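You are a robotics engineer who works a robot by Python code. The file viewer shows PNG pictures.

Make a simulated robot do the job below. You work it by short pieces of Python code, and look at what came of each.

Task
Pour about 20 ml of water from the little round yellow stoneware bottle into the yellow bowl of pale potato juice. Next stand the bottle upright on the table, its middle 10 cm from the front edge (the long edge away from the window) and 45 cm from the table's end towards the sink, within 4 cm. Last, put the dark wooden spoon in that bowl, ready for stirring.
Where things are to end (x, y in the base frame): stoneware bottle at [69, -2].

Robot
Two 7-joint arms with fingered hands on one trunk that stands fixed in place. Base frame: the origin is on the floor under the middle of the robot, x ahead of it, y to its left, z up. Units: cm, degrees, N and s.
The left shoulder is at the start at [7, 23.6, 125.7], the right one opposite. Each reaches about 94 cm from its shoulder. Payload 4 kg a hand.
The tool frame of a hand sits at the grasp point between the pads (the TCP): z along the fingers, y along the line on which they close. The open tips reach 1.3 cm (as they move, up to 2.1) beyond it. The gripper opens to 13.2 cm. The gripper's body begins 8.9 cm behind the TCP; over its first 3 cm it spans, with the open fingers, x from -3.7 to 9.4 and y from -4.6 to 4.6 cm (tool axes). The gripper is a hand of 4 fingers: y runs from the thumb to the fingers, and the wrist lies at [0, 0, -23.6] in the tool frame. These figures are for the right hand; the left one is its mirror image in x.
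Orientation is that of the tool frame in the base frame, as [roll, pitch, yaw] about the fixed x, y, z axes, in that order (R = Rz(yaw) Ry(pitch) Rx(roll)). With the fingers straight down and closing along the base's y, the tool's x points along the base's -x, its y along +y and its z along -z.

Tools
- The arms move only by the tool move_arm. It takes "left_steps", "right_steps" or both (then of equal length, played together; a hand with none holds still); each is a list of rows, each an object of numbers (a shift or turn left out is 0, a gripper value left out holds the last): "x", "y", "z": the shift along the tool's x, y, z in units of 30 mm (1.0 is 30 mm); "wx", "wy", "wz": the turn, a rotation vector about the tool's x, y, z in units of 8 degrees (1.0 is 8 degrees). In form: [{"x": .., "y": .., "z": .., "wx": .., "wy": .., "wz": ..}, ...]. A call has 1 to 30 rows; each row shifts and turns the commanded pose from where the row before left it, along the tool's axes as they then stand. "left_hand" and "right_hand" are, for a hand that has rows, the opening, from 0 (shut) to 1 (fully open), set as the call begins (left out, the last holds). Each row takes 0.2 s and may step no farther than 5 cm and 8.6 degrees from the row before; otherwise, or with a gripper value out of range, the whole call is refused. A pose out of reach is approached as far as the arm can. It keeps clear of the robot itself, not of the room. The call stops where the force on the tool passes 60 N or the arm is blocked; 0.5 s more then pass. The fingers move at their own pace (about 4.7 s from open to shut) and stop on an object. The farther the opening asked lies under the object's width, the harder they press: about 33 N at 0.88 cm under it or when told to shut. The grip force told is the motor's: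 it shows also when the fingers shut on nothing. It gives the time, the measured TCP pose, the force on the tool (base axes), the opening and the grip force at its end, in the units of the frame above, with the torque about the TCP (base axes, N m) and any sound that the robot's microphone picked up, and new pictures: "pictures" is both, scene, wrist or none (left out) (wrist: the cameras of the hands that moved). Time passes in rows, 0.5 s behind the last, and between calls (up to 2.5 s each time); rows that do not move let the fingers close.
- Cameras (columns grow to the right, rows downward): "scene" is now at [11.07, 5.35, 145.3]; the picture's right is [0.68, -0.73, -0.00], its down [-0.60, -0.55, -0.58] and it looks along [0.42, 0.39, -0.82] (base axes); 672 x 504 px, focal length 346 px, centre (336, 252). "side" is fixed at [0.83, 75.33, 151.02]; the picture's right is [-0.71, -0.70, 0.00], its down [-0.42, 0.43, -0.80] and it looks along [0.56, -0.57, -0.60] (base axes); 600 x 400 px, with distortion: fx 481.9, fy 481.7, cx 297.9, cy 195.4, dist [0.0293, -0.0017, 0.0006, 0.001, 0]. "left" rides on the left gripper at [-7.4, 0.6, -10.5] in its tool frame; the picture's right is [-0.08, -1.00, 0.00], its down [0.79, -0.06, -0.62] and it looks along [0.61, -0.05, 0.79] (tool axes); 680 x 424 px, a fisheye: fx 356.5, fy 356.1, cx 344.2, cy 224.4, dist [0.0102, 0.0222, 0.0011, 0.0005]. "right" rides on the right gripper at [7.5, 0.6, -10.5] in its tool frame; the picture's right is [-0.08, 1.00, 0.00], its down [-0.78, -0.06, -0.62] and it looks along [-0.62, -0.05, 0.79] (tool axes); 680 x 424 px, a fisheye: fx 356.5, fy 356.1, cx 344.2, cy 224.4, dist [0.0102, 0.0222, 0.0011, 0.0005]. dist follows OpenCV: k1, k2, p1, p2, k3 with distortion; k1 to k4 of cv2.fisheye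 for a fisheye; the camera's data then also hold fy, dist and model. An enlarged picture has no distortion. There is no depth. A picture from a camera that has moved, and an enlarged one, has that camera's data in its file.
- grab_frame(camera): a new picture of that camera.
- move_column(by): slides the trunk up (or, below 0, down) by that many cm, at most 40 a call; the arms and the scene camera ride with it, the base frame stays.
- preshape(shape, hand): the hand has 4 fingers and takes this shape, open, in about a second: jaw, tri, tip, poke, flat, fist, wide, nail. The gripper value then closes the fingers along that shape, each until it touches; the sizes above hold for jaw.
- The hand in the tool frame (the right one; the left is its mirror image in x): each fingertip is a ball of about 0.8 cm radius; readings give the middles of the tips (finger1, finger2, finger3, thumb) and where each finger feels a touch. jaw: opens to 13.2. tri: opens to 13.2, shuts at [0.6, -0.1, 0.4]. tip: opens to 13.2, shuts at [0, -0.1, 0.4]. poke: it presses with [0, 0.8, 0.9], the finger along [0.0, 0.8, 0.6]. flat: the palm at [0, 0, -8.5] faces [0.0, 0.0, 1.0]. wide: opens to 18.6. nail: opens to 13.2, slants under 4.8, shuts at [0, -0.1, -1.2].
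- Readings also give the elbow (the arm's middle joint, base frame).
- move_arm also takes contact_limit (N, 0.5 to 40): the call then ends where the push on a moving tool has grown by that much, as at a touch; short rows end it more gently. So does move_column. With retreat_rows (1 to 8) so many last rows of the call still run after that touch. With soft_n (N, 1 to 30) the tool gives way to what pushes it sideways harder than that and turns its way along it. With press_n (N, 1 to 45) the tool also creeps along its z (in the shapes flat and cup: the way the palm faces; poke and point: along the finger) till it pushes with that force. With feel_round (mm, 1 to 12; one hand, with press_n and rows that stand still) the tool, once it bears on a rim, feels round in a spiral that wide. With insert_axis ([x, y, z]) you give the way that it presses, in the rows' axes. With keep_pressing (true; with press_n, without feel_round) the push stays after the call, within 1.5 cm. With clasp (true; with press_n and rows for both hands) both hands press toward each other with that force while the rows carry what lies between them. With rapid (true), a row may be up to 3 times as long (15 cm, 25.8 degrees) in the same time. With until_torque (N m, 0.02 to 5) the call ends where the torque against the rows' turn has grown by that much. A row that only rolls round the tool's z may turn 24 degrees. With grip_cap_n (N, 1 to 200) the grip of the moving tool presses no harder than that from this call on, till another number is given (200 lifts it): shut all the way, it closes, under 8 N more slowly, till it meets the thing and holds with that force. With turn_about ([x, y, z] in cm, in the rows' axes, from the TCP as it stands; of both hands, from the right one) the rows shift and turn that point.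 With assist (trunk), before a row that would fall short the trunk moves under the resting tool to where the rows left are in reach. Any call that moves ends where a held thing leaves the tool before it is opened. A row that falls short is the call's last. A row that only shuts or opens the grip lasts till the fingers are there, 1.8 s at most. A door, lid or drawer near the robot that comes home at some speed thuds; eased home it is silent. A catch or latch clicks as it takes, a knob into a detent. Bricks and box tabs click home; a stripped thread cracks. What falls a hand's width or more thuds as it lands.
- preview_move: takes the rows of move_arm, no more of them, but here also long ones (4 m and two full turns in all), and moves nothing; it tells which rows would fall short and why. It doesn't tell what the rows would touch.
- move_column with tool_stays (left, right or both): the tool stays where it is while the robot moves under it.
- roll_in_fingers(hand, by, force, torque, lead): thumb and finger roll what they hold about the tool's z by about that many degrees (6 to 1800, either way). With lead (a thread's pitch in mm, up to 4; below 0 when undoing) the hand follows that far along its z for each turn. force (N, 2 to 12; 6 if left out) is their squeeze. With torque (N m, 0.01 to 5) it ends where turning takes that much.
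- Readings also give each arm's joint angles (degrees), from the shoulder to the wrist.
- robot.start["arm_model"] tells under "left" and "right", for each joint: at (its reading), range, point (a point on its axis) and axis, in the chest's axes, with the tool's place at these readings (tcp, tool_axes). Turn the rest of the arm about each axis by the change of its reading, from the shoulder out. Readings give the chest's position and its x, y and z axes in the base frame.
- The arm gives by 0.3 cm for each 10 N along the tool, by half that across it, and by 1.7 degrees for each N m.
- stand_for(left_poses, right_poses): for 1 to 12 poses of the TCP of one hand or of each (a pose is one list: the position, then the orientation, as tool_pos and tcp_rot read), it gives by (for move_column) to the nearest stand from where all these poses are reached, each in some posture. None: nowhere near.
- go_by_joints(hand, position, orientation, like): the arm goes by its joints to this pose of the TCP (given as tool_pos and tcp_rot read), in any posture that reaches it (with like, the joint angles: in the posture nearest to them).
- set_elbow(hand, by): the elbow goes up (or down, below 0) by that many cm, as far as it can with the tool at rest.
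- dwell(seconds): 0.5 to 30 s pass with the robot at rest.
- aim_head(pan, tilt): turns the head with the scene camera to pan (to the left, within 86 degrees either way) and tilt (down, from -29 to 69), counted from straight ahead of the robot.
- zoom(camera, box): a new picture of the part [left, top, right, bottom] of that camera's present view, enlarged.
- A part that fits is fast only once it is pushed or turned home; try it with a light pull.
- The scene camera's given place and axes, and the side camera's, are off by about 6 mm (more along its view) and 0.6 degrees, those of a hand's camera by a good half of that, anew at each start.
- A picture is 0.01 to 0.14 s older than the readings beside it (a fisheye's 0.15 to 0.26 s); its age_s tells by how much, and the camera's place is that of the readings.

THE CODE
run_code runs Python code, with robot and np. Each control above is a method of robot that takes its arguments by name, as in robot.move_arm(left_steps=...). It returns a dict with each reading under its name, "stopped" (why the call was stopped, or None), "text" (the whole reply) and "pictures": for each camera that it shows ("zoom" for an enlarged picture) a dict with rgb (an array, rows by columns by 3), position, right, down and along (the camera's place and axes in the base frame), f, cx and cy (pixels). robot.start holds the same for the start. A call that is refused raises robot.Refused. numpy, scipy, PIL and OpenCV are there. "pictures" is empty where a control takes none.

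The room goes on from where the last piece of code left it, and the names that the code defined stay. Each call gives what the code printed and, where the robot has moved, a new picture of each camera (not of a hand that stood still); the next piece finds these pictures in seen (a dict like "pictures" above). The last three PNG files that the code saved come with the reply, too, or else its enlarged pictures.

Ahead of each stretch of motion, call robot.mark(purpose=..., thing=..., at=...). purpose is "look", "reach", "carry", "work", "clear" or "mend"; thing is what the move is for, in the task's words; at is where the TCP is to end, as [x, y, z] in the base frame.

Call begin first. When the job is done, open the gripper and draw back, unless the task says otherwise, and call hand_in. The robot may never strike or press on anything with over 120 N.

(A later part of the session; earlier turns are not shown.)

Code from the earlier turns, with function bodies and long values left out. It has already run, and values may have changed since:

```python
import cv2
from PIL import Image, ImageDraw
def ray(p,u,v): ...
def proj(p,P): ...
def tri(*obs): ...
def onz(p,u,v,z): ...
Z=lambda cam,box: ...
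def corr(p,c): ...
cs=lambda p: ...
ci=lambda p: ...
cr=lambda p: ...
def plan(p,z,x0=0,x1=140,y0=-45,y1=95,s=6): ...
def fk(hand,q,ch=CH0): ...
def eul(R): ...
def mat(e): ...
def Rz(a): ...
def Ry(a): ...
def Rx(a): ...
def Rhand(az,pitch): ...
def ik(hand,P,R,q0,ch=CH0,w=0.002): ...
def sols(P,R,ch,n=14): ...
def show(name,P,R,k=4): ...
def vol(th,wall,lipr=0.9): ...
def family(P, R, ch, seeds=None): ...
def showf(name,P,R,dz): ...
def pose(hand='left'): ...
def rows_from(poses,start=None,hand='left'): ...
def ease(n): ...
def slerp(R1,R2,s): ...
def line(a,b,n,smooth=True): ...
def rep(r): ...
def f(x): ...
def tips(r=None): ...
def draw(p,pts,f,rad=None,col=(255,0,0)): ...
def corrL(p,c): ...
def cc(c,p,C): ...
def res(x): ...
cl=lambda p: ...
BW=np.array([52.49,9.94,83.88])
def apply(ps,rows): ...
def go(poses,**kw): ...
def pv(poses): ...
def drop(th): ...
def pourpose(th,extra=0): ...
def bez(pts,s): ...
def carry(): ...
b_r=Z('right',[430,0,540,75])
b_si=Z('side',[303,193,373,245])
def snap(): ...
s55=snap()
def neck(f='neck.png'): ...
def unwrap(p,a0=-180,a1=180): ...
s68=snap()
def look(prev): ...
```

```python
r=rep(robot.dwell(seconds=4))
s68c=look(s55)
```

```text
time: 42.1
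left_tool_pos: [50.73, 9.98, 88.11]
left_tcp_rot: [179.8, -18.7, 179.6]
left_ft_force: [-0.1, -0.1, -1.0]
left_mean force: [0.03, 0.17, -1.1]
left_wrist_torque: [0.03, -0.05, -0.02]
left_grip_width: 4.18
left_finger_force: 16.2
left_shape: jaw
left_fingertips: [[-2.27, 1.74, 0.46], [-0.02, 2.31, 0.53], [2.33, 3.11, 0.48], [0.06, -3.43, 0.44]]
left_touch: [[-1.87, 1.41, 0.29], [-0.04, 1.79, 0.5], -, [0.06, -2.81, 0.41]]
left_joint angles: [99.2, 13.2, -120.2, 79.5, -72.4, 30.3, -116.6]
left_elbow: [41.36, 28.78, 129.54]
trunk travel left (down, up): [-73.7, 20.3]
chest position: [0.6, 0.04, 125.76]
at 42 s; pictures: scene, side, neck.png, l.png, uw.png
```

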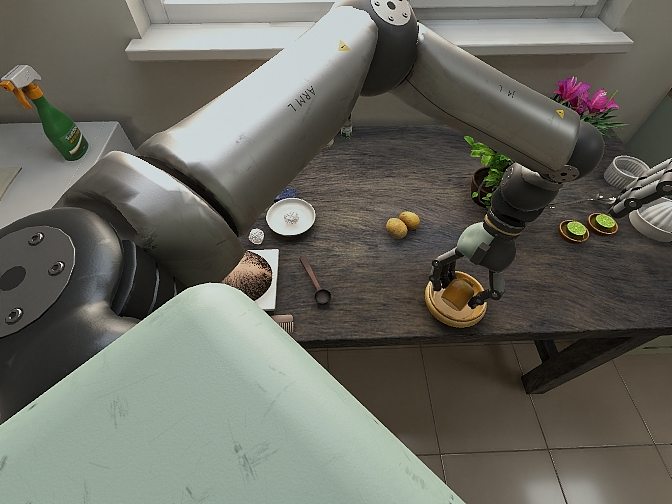

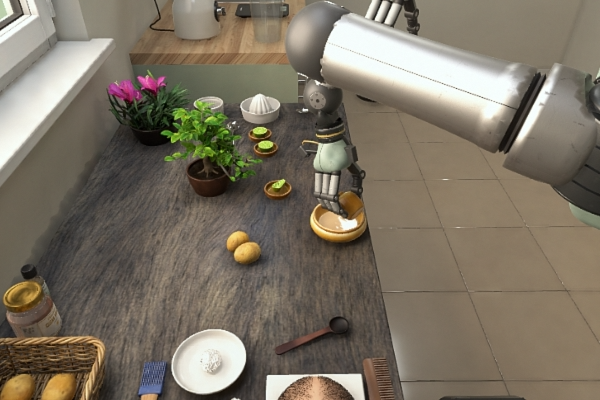

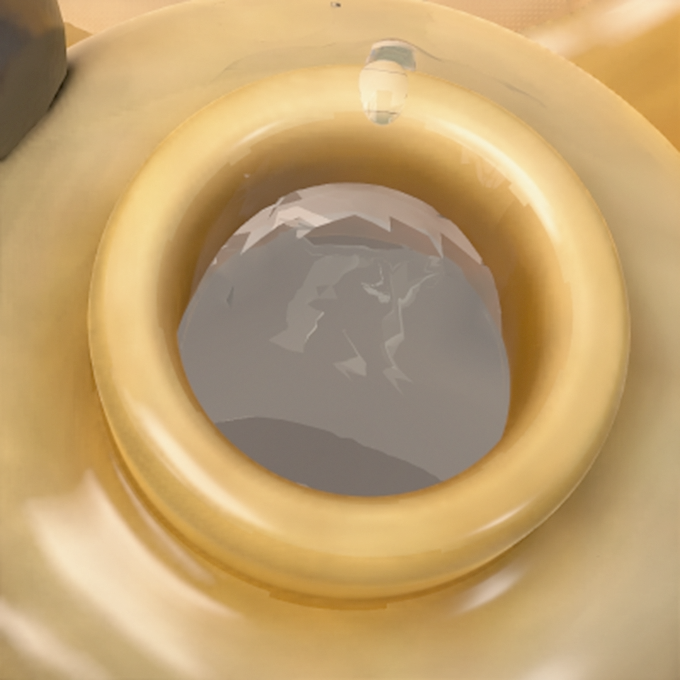

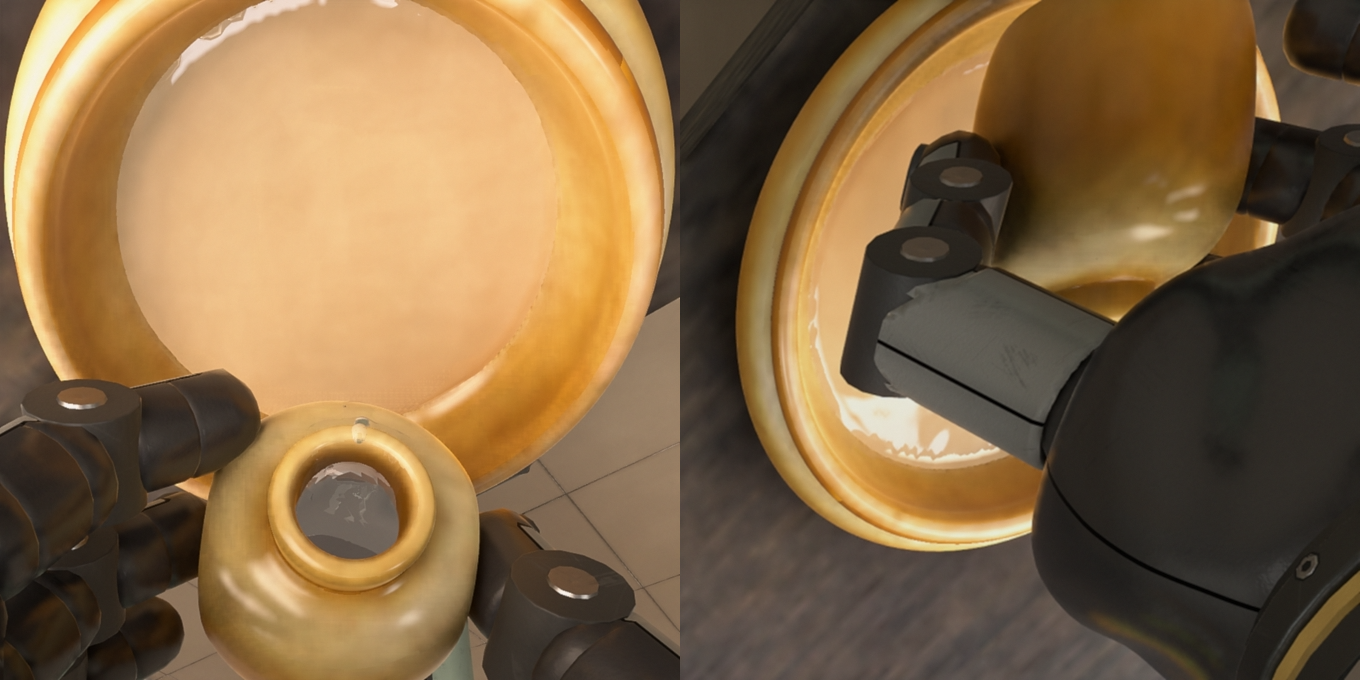

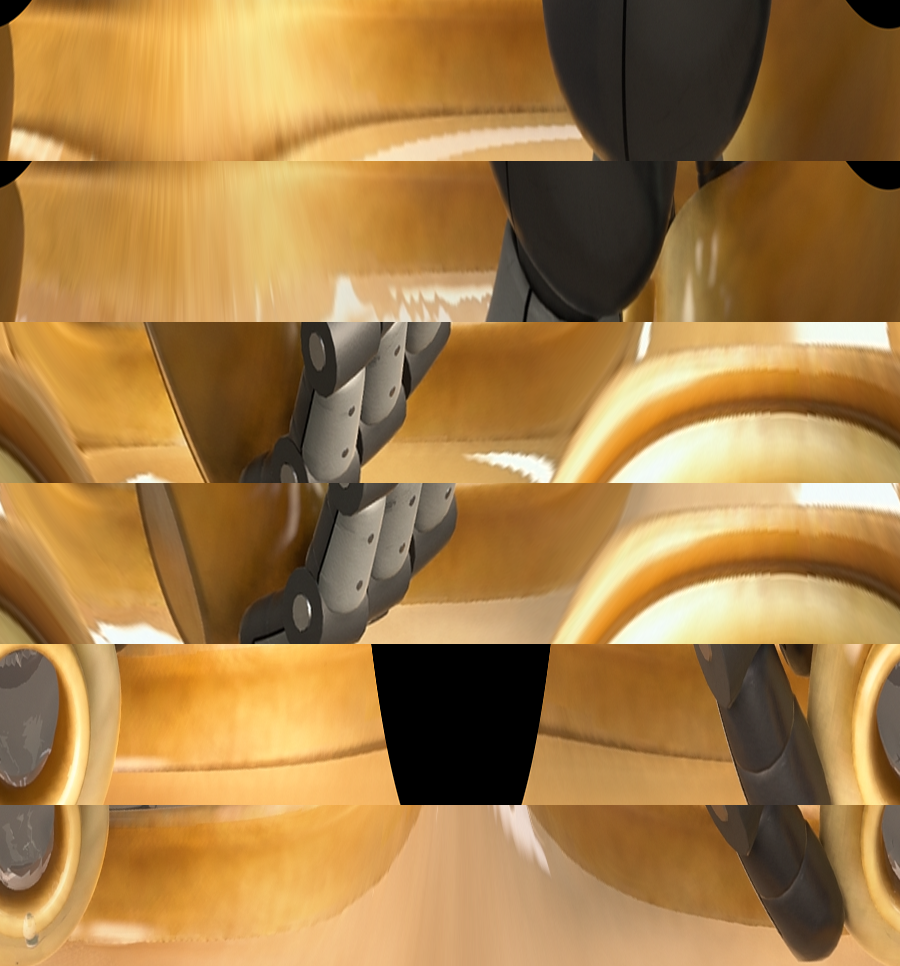

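```python
r=go([pourpose(68+6*s) for s in ease(6)]+[pourpose(74)]*20)
s74=look(s68c)
```

```text
time: 47.3
left_tool_pos: [50.75, 10.04, 88.05]
left_tcp_rot: [-179.9, -24.5, 179.4]
left_ft_force: [0.1, -0.8, -1.6]
left_mean force: [0.16, 0.2, -1.04]
left_wrist_torque: [0.02, 0.0, -0.04]
left_grip_width: 4.18
left_finger_force: 15.7
left_shape: jaw
left_fingertips: [[-2.29, 1.8, 0.52], [-0.02, 2.31, 0.53], [2.33, 3.11, 0.48], [0.06, -3.43, 0.44]]
left_touch: [[-1.99, 1.43, 0.28], [-0.02, 1.76, 0.52], -, [0.05, -2.78, 0.37]]
left_joint angles: [99.2, 8.4, -125.8, 71.6, -72.6, 40.5, -121.7]
left_elbow: [41.86, 26.16, 129.54]
left joints allow a turn about the tool's z of: [60.0, -300.0]
trunk travel left (down, up): [-73.7, 20.3]
chest position: [0.61, 0.03, 125.76]
cmd [50.62 10.09 87.92] [179.84 -24.57 179.56] stopped None
at 48 s; pictures: scene, left, side, neck.png, l.png, uw.png
```

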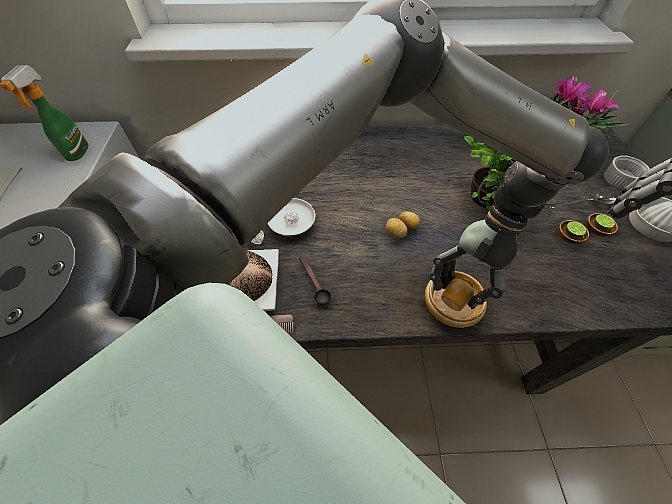

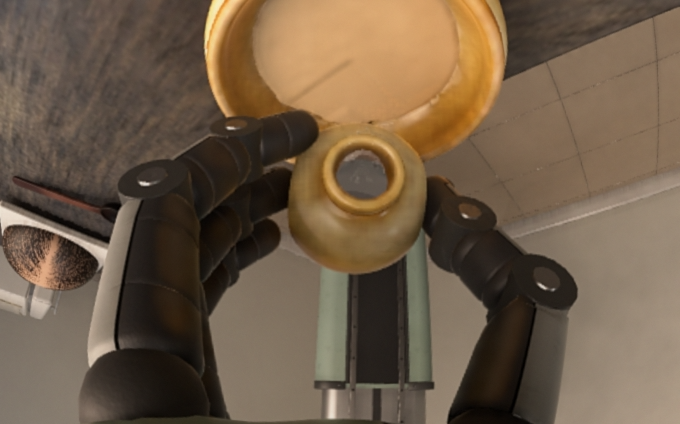

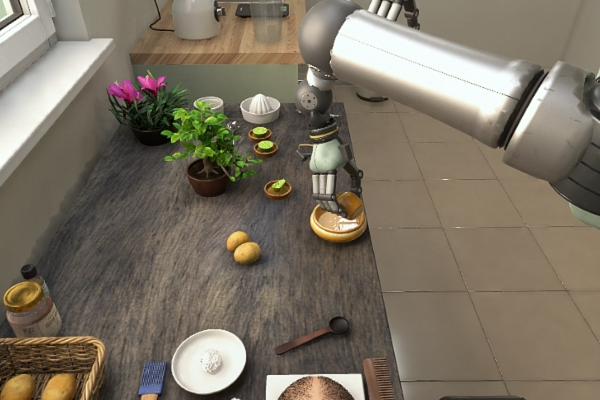

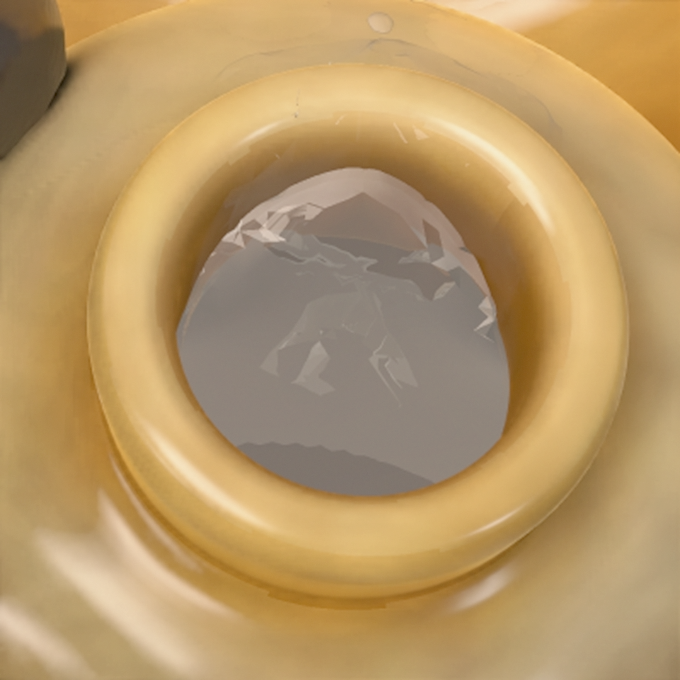

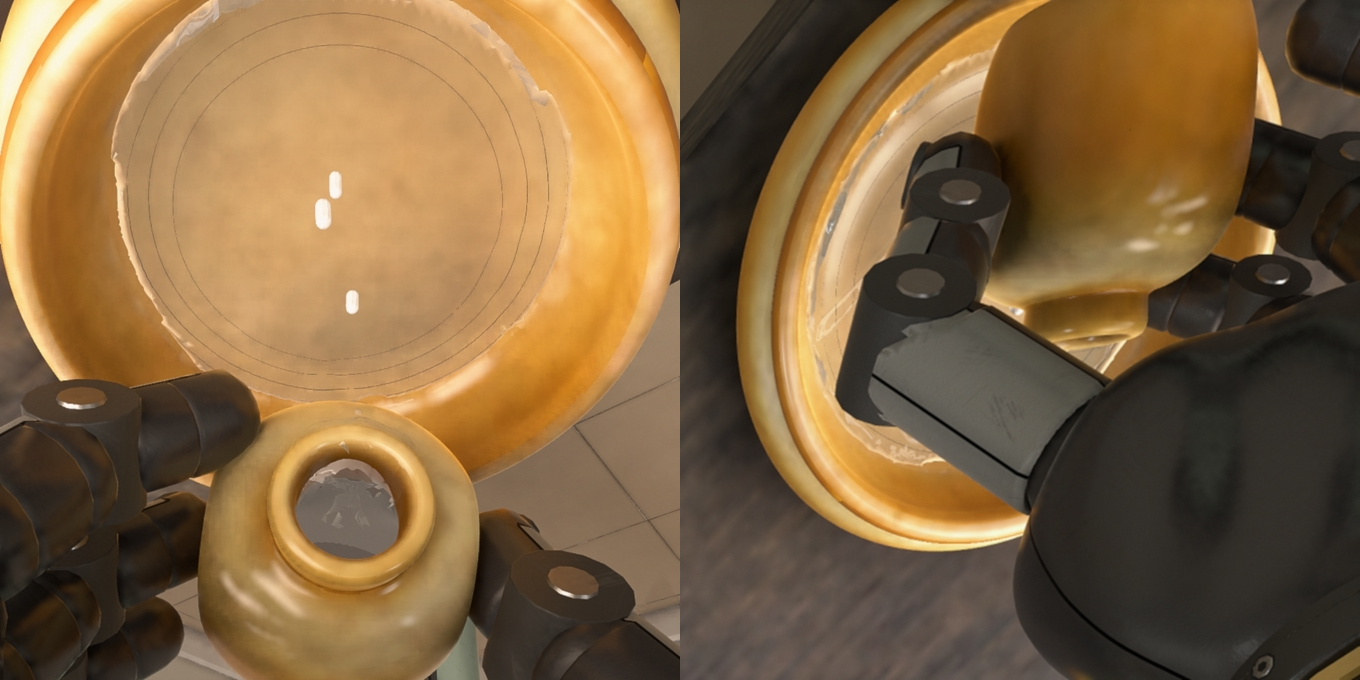

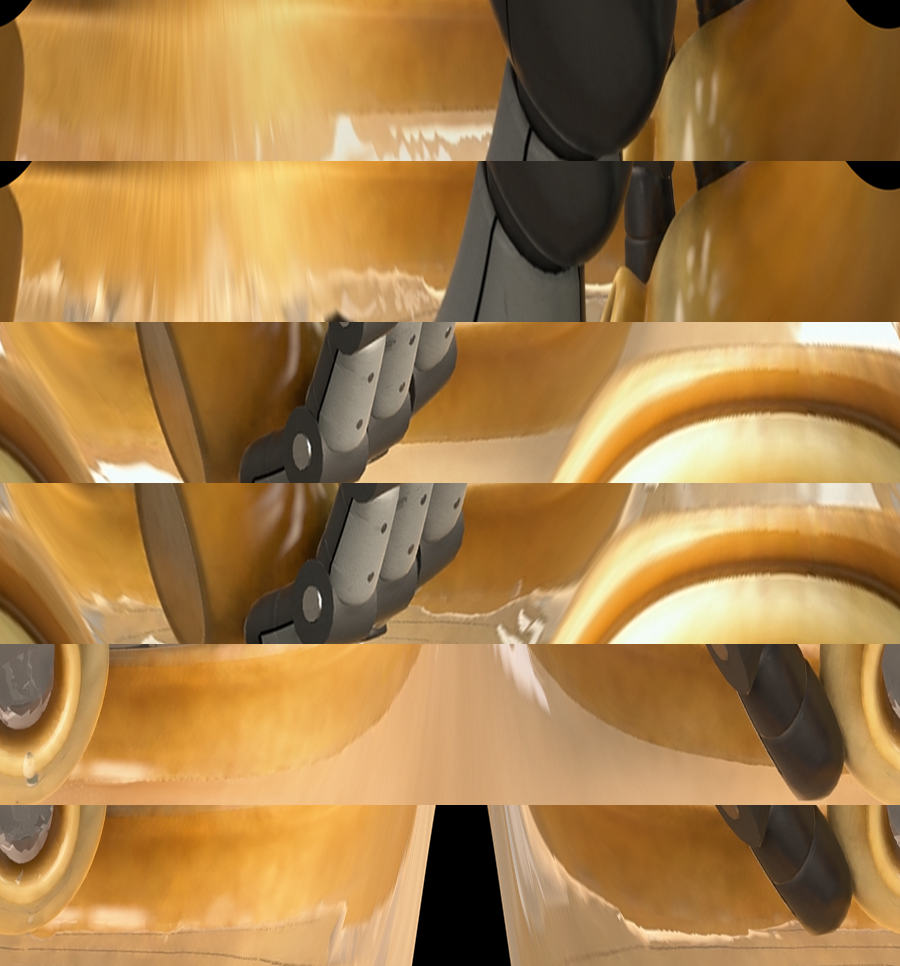

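```python
r=rep(robot.dwell(seconds=2))
s74b=look(s68c)
```

```text
time: 49.8
left_tool_pos: [50.75, 10.04, 88.05]
left_tcp_rot: [-179.9, -24.5, 179.4]
left_ft_force: [-0.3, -0.2, -0.5]
left_mean force: [0.0, 0.09, -1.15]
left_wrist_torque: [0.03, 0.0, 0.02]
left_grip_width: 4.18
left_finger_force: 15.7
left_shape: jaw
left_fingertips: [[-2.29, 1.8, 0.52], [-0.02, 2.31, 0.53], [2.33, 3.11, 0.48], [0.06, -3.43, 0.44]]
left_touch: [[-1.83, 1.36, 0.21], [-0.03, 1.88, 0.45], -, [-0.07, -2.82, 0.45]]
left_joint angles: [99.2, 8.4, -125.8, 71.6, -72.6, 40.5, -121.7]
left_elbow: [41.86, 26.16, 129.54]
trunk travel left (down, up): [-73.7, 20.3]
chest position: [0.61, 0.03, 125.76]
at 50 s; pictures: scene, side, neck.png, l.png, uw.png
```

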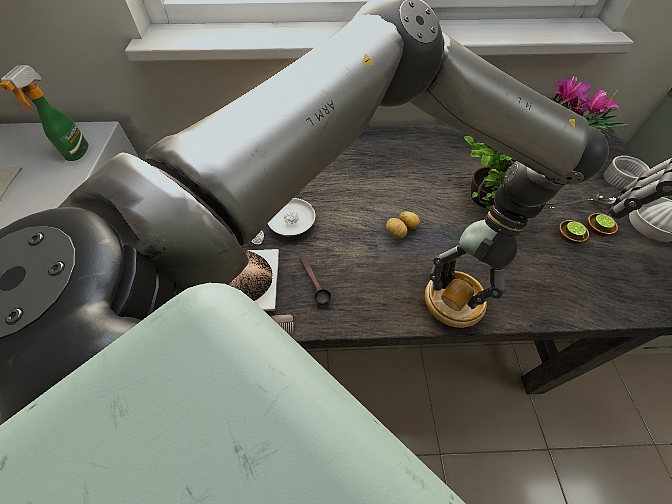

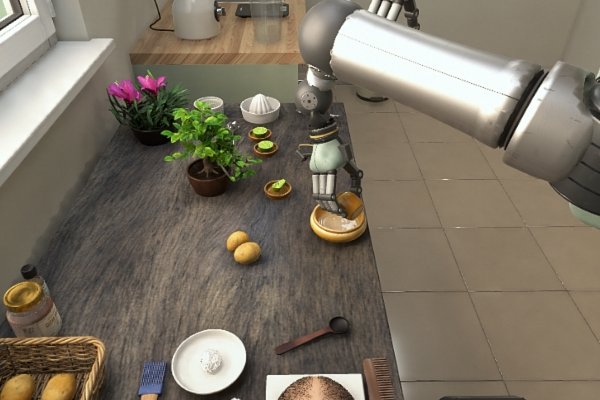

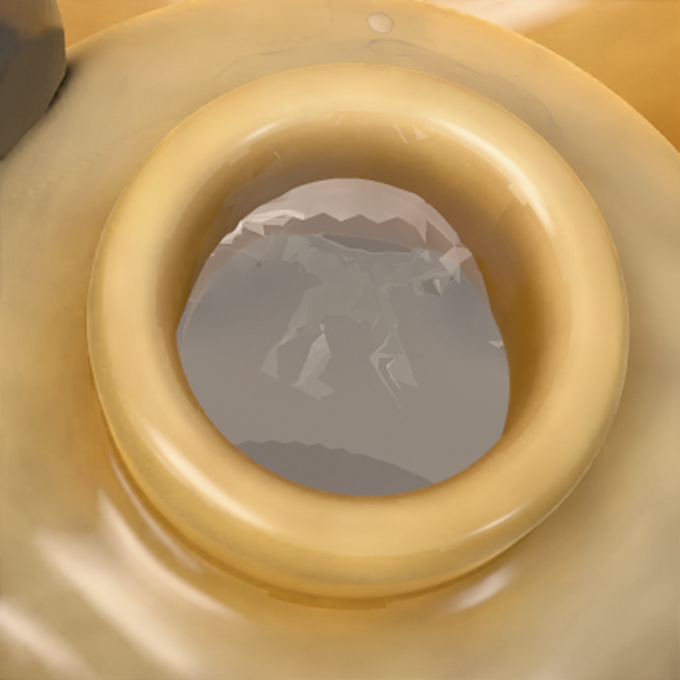

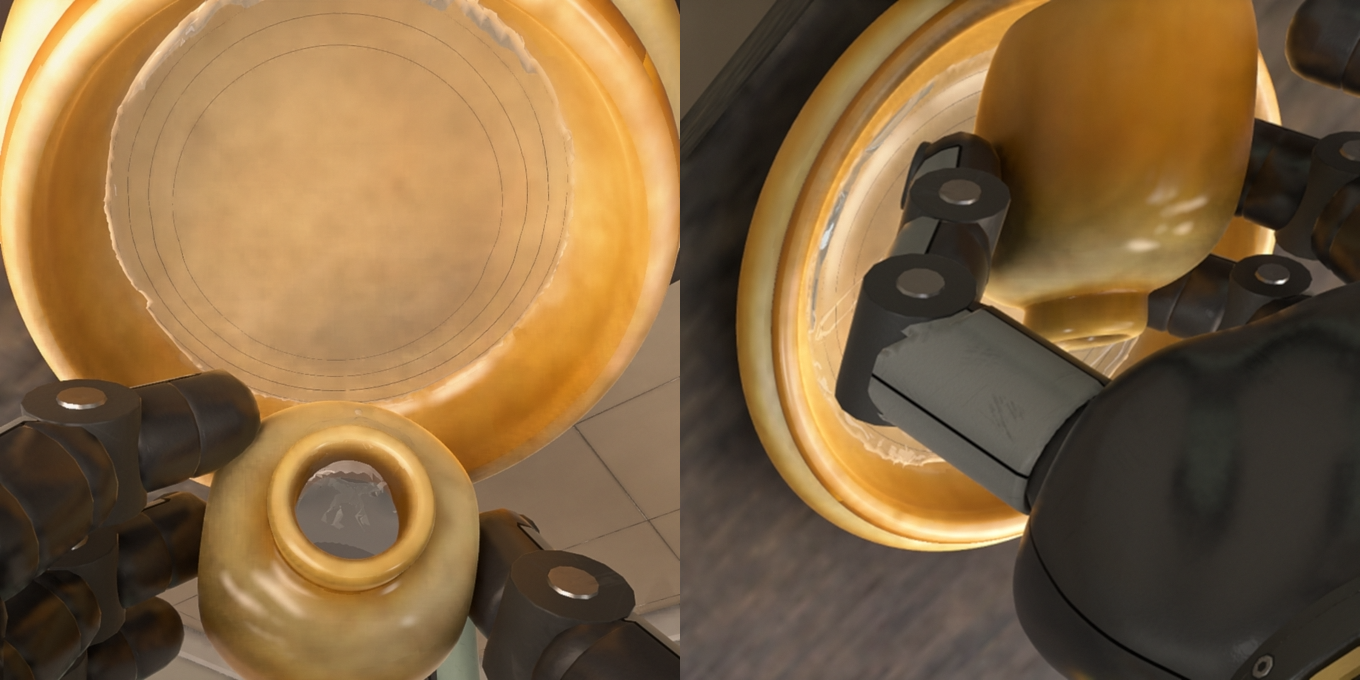

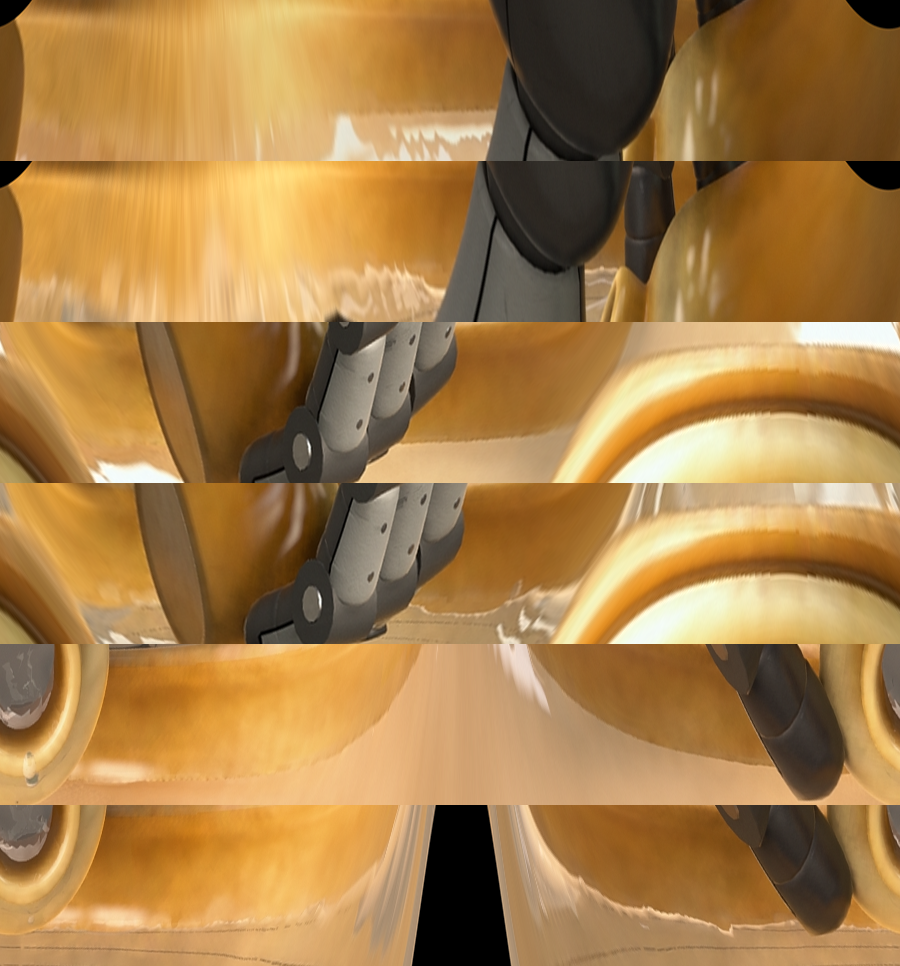

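```python
s74c=snap()
Image.fromarray(np.vstack([np.hstack([s55['si']['rgb'],s68['si']['rgb']]),np.hstack([s68c['si']['rgb'],s74c['si']['rgb']])])).save('si.png')
Image.fromarray(np.vstack([np.hstack([s55['sc']['rgb'],s68['sc']['rgb']]),np.hstack([s68c['sc']['rgb'],s74c['sc']['rgb']])])).save('sc.png')
Image.fromarray(robot.grab_frame(camera='left')['pictures']['left']['rgb']).save('l.png')
```

```text
at 50 s; pictures: si.png, sc.png, l.png
```

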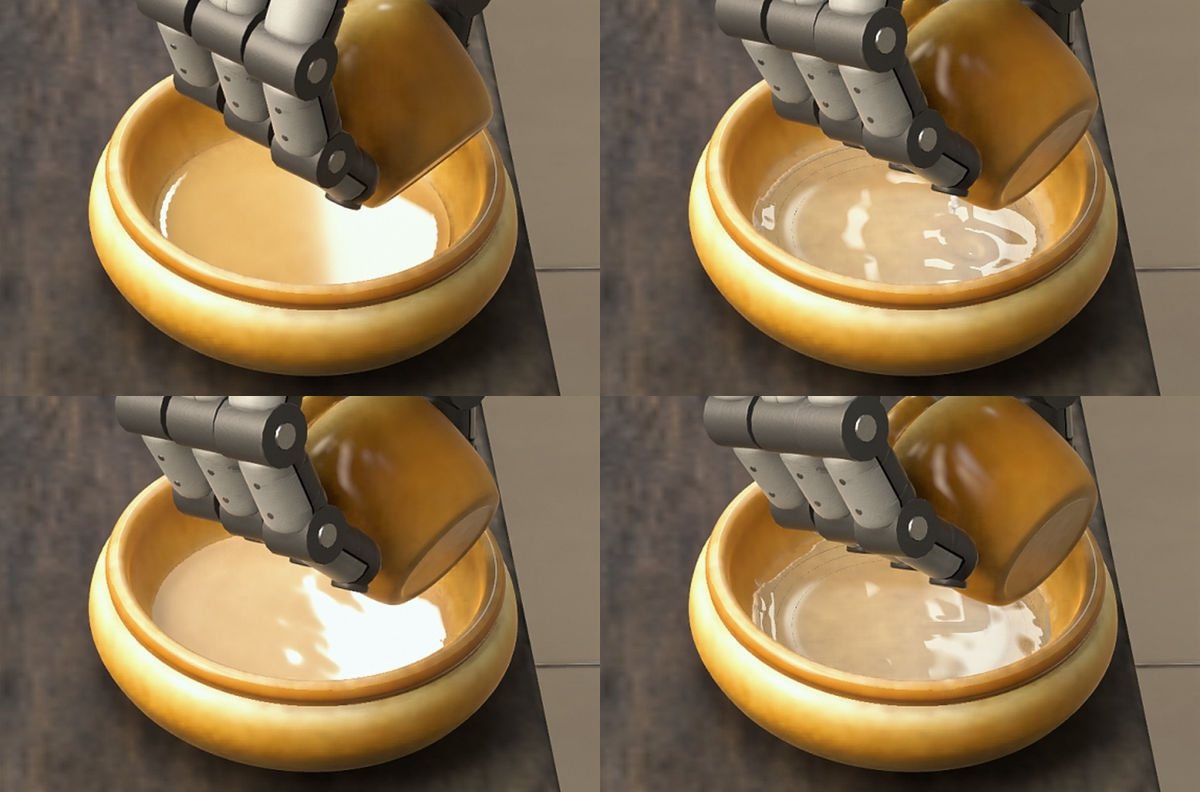

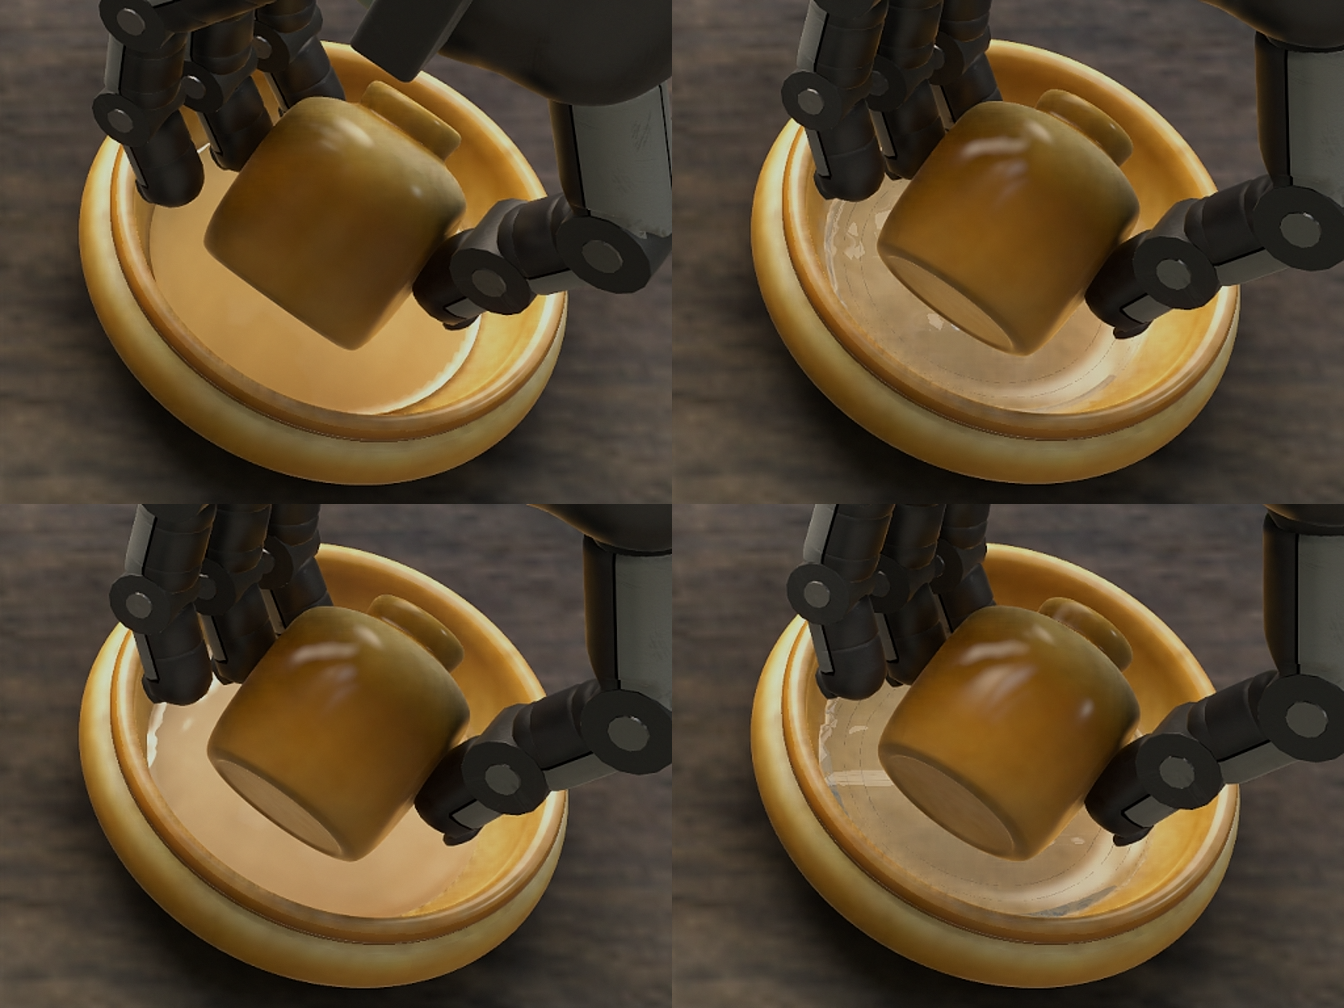

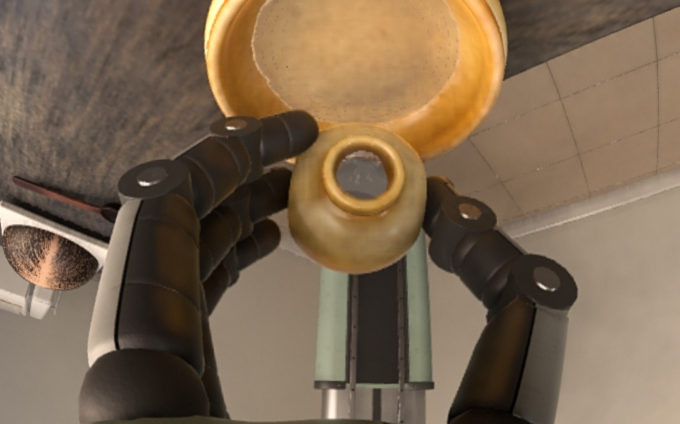

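```python
ims=[]
for p in (s55['l'],s68['l'],s68c['l'],s74b['l']):
    im=plan(cl(p),81.8,46.5,58.5,3.9,15.9,55)
    for rr in(4.0,4.3,4.6): cv2.ellipse(im,(330,330),(int(rr*55),int(rr*55)),0,0,360,(0,0,255),1)
    ims.append(im)
Image.fromarray(np.vstack([np.hstack(ims[:2]),np.hstack(ims[2:])])).save('pl.png')
```

```text
at 50 s; pictures: pl.png
```

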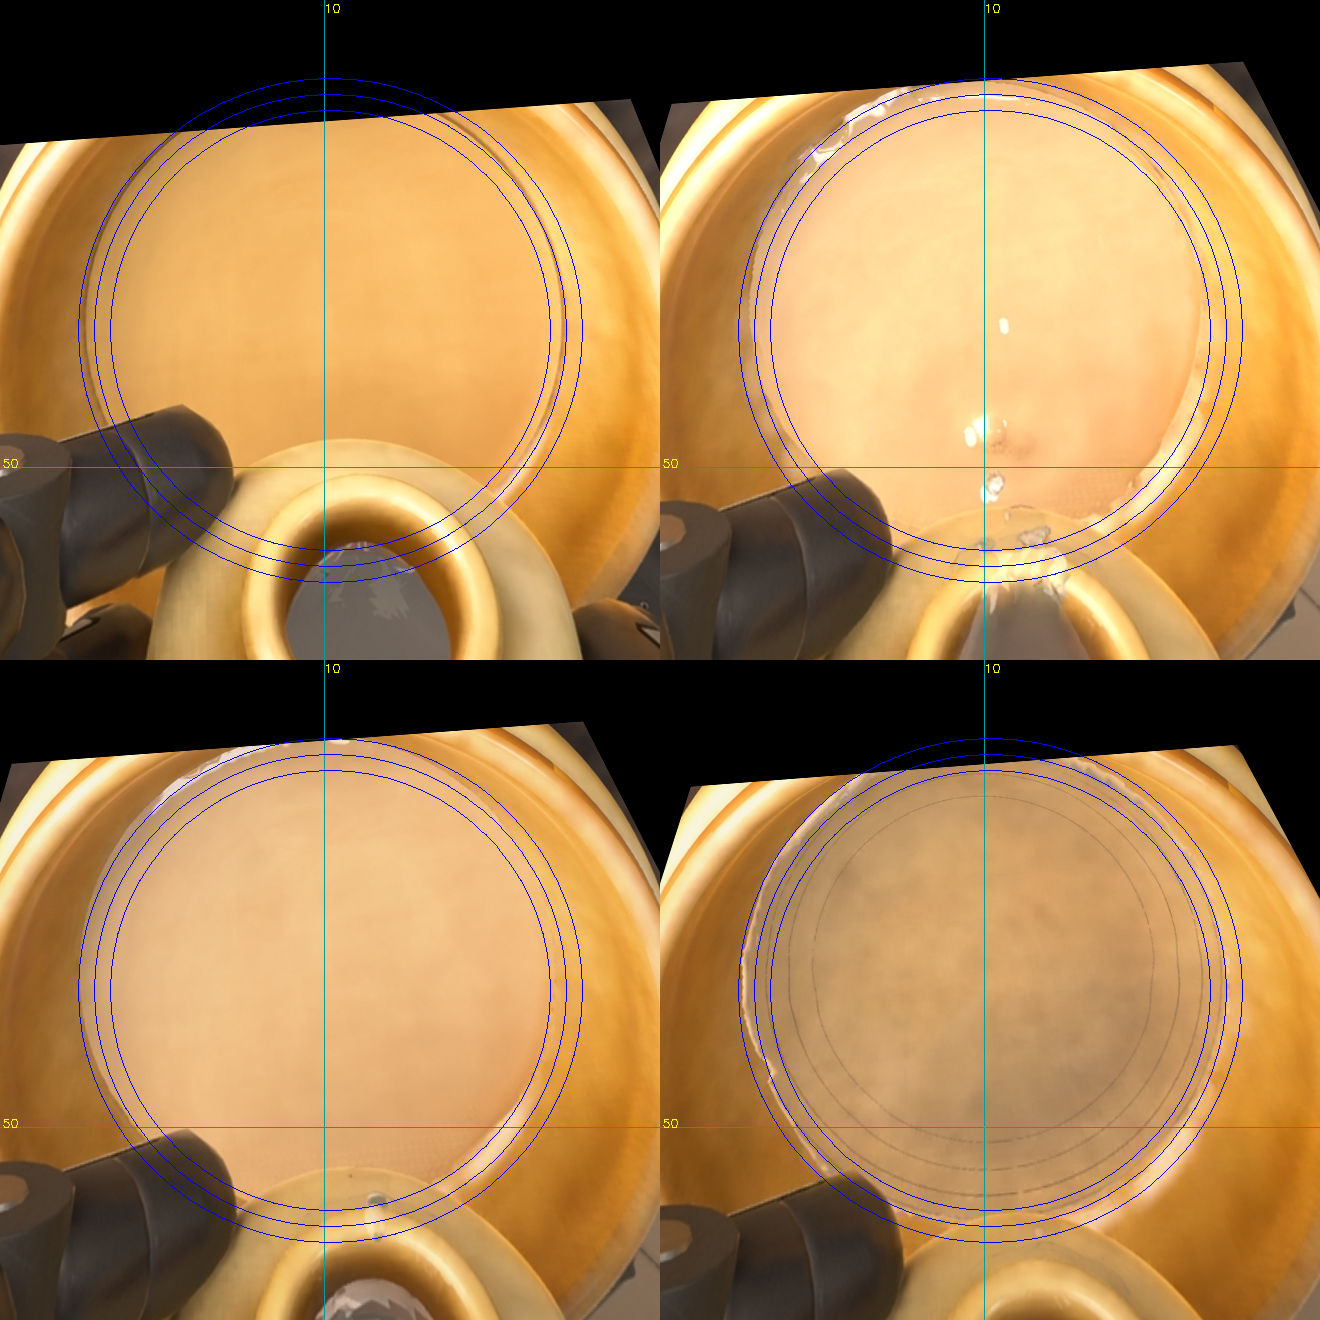

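```python
r=go([pourpose(74-44*s) for s in ease(11)])
r=rep(robot.dwell(seconds=3))
s30=snap()
Image.fromarray(np.vstack([unwrap(cr(b_r)),unwrap(cr(s30['r'])),unwrap(ci(b_si)),unwrap(ci(s30['si']))])).save('uw.png')
Image.fromarray(np.hstack([b_si['rgb'],s30['si']['rgb']])).save('si.png')
Image.fromarray(np.hstack([b_r['rgb'],s30['r']['rgb']])).save('l.png')
```

```text
time: 52.3
left_tool_pos: [51.13, 10.15, 88.79]
left_tcp_rot: [179.6, 19.3, 179.6]
left_ft_force: [-0.7, 1.1, -0.7]
left_wrist_torque: [-0.02, 0.03, 0.01]
left_grip_width: 4.18
left_finger_force: 16.0
left_shape: jaw
left_fingertips: [[-2.27, 1.71, 0.5], [-0.02, 2.31, 0.53], [2.33, 3.11, 0.48], [0.06, -3.43, 0.44]]
left_touch: [[-1.85, 1.4, 0.28], [-0.05, 1.83, 0.53], -, [0.02, -2.82, 0.34]]
left_joint angles: [105.3, 22.3, -122.3, 116.6, -60.8, -18.0, -89.7]
left_elbow: [39.41, 34.41, 132.77]
left joints allow a turn about the tool's z of: [90.0, -270.0]
trunk travel left (down, up): [-73.7, 20.3]
chest position: [0.55, 0.06, 125.74]
cmd [51.09 10.09 88.62] [179.52  19.43 179.58] stopped None
time: 55.4
left_tool_pos: [51.14, 10.15, 88.77]
left_tcp_rot: [179.5, 19.2, 179.5]
left_ft_force: [-0.2, 0.0, -1.1]
left_mean force: [0.03, 0.02, -0.95]
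left_wrist_torque: [-0.02, 0.02, -0.03]
left_grip_width: 4.16
left_finger_force: 15.9
left_shape: jaw
left_fingertips: [[-2.31, 1.75, 0.51], [0.04, 2.39, 0.5], [2.33, 3.11, 0.48], [0.02, -3.42, 0.34]]
left_touch: [[-1.88, 1.41, 0.28], [-0.01, 1.89, 0.5], -, [-0.01, -2.8, 0.41]]
left_joint angles: [105.3, 22.2, -122.3, 116.5, -60.8, -17.9, -89.7]
left_elbow: [39.69, 33.99, 132.75]
trunk travel left (down, up): [-73.7, 20.3]
chest position: [0.56, 0.06, 125.74]
at 55 s; pictures: scene, left, side, uw.png, si.png, l.png
```

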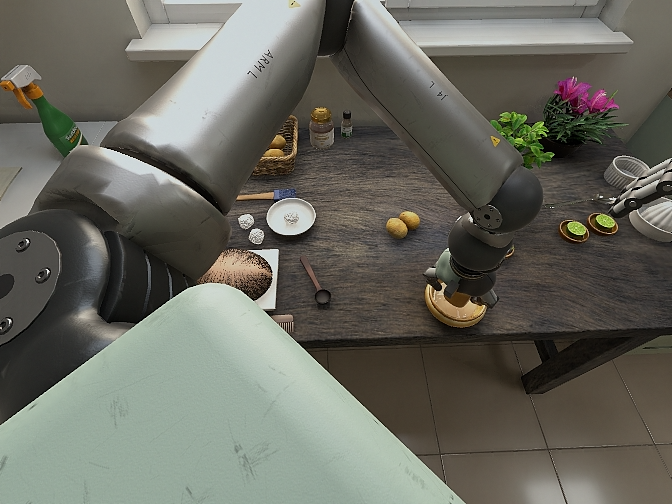

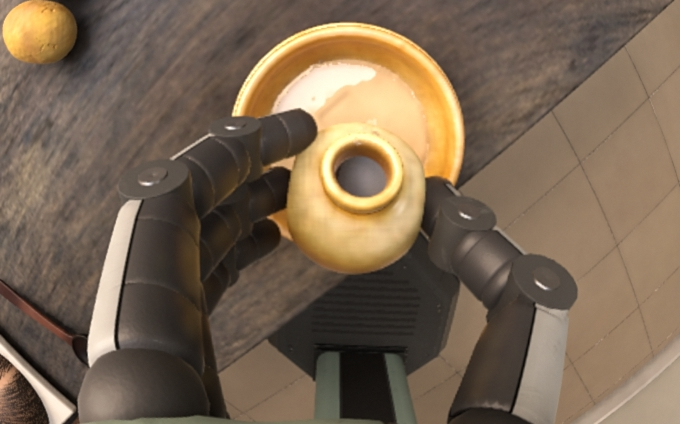

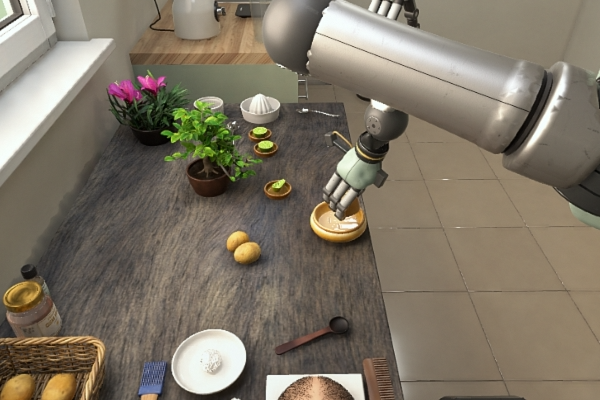

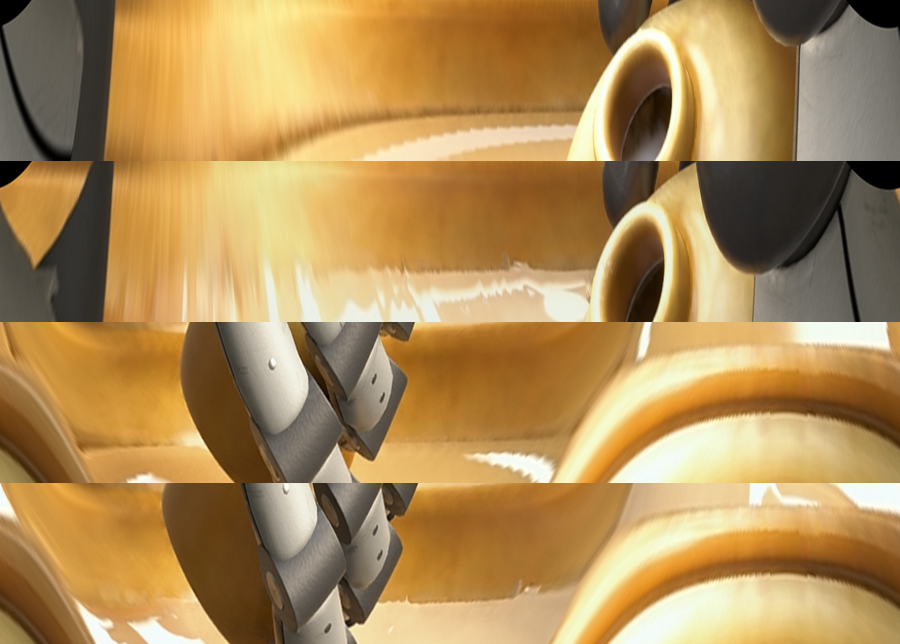

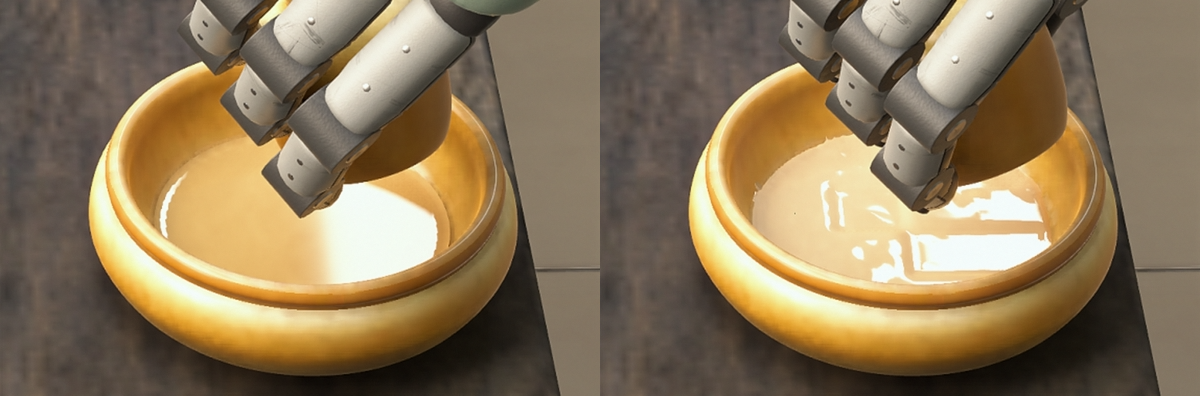

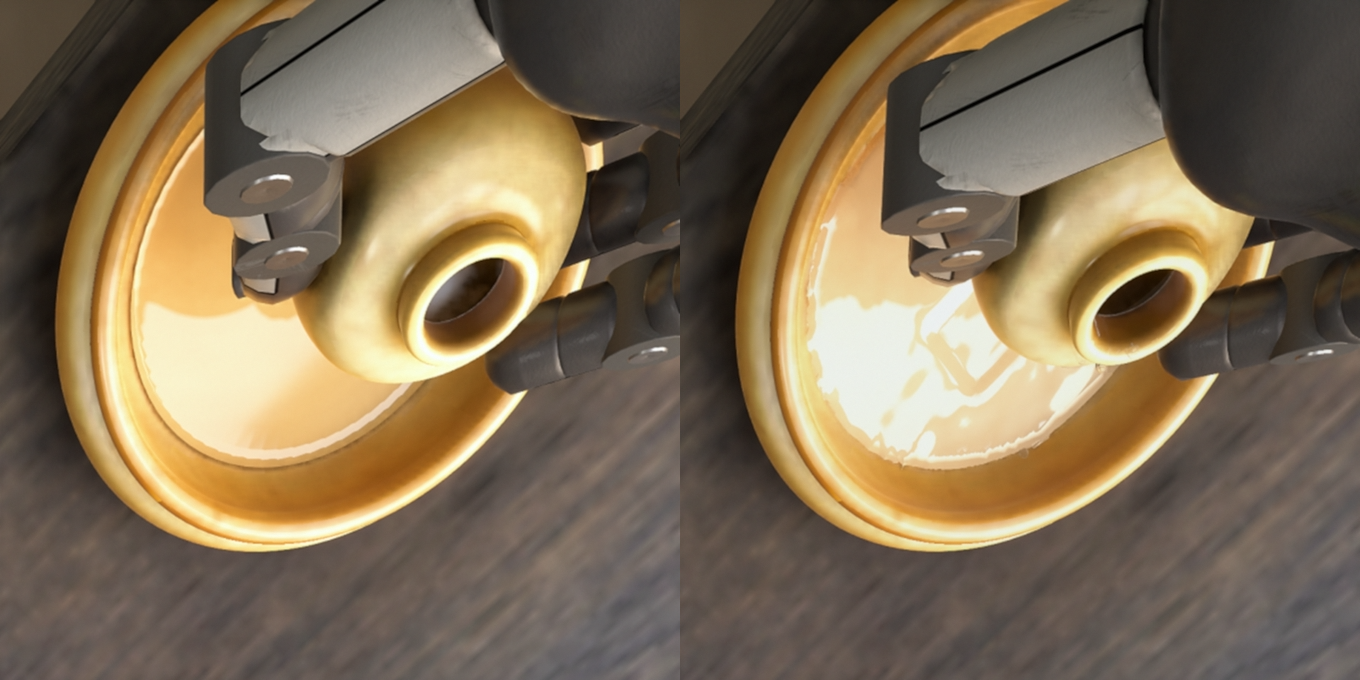

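```python
r=rep(robot.dwell(seconds=12))
s30b=snap()
Image.fromarray(np.vstack([unwrap(cr(b_r)),unwrap(cr(s68c['r'])),unwrap(cr(s30b['r'])),unwrap(ci(b_si)),unwrap(ci(s68c['si'])),unwrap(ci(s30b['si']))])).save('uw.png')
Image.fromarray(np.hstack([b_si['rgb'],s30b['si']['rgb']])).save('si.png')
n30=neck()
```

```text
time: 67.3
left_tool_pos: [51.14, 10.16, 88.77]
left_tcp_rot: [179.5, 19.2, 179.5]
left_ft_force: [0.3, 0.5, -1.4]
left_mean force: [-0.12, 0.04, -1.07]
left_wrist_torque: [0.0, -0.01, -0.02]
left_grip_width: 4.16
left_finger_force: 16.2
left_shape: jaw
left_fingertips: [[-2.31, 1.75, 0.51], [0.04, 2.39, 0.5], [2.33, 3.11, 0.48], [0.02, -3.42, 0.34]]
left_touch: [[-1.96, 1.37, 0.34], [-0.04, 1.75, 0.55], -, [0.01, -2.83, 0.32]]
left_joint angles: [105.3, 22.2, -122.3, 116.5, -60.8, -17.9, -89.7]
left_elbow: [39.69, 33.99, 132.75]
trunk travel left (down, up): [-73.7, 20.3]
chest position: [0.56, 0.06, 125.74]
at 67 s; pictures: scene, side, uw.png, si.png, neck.png
```

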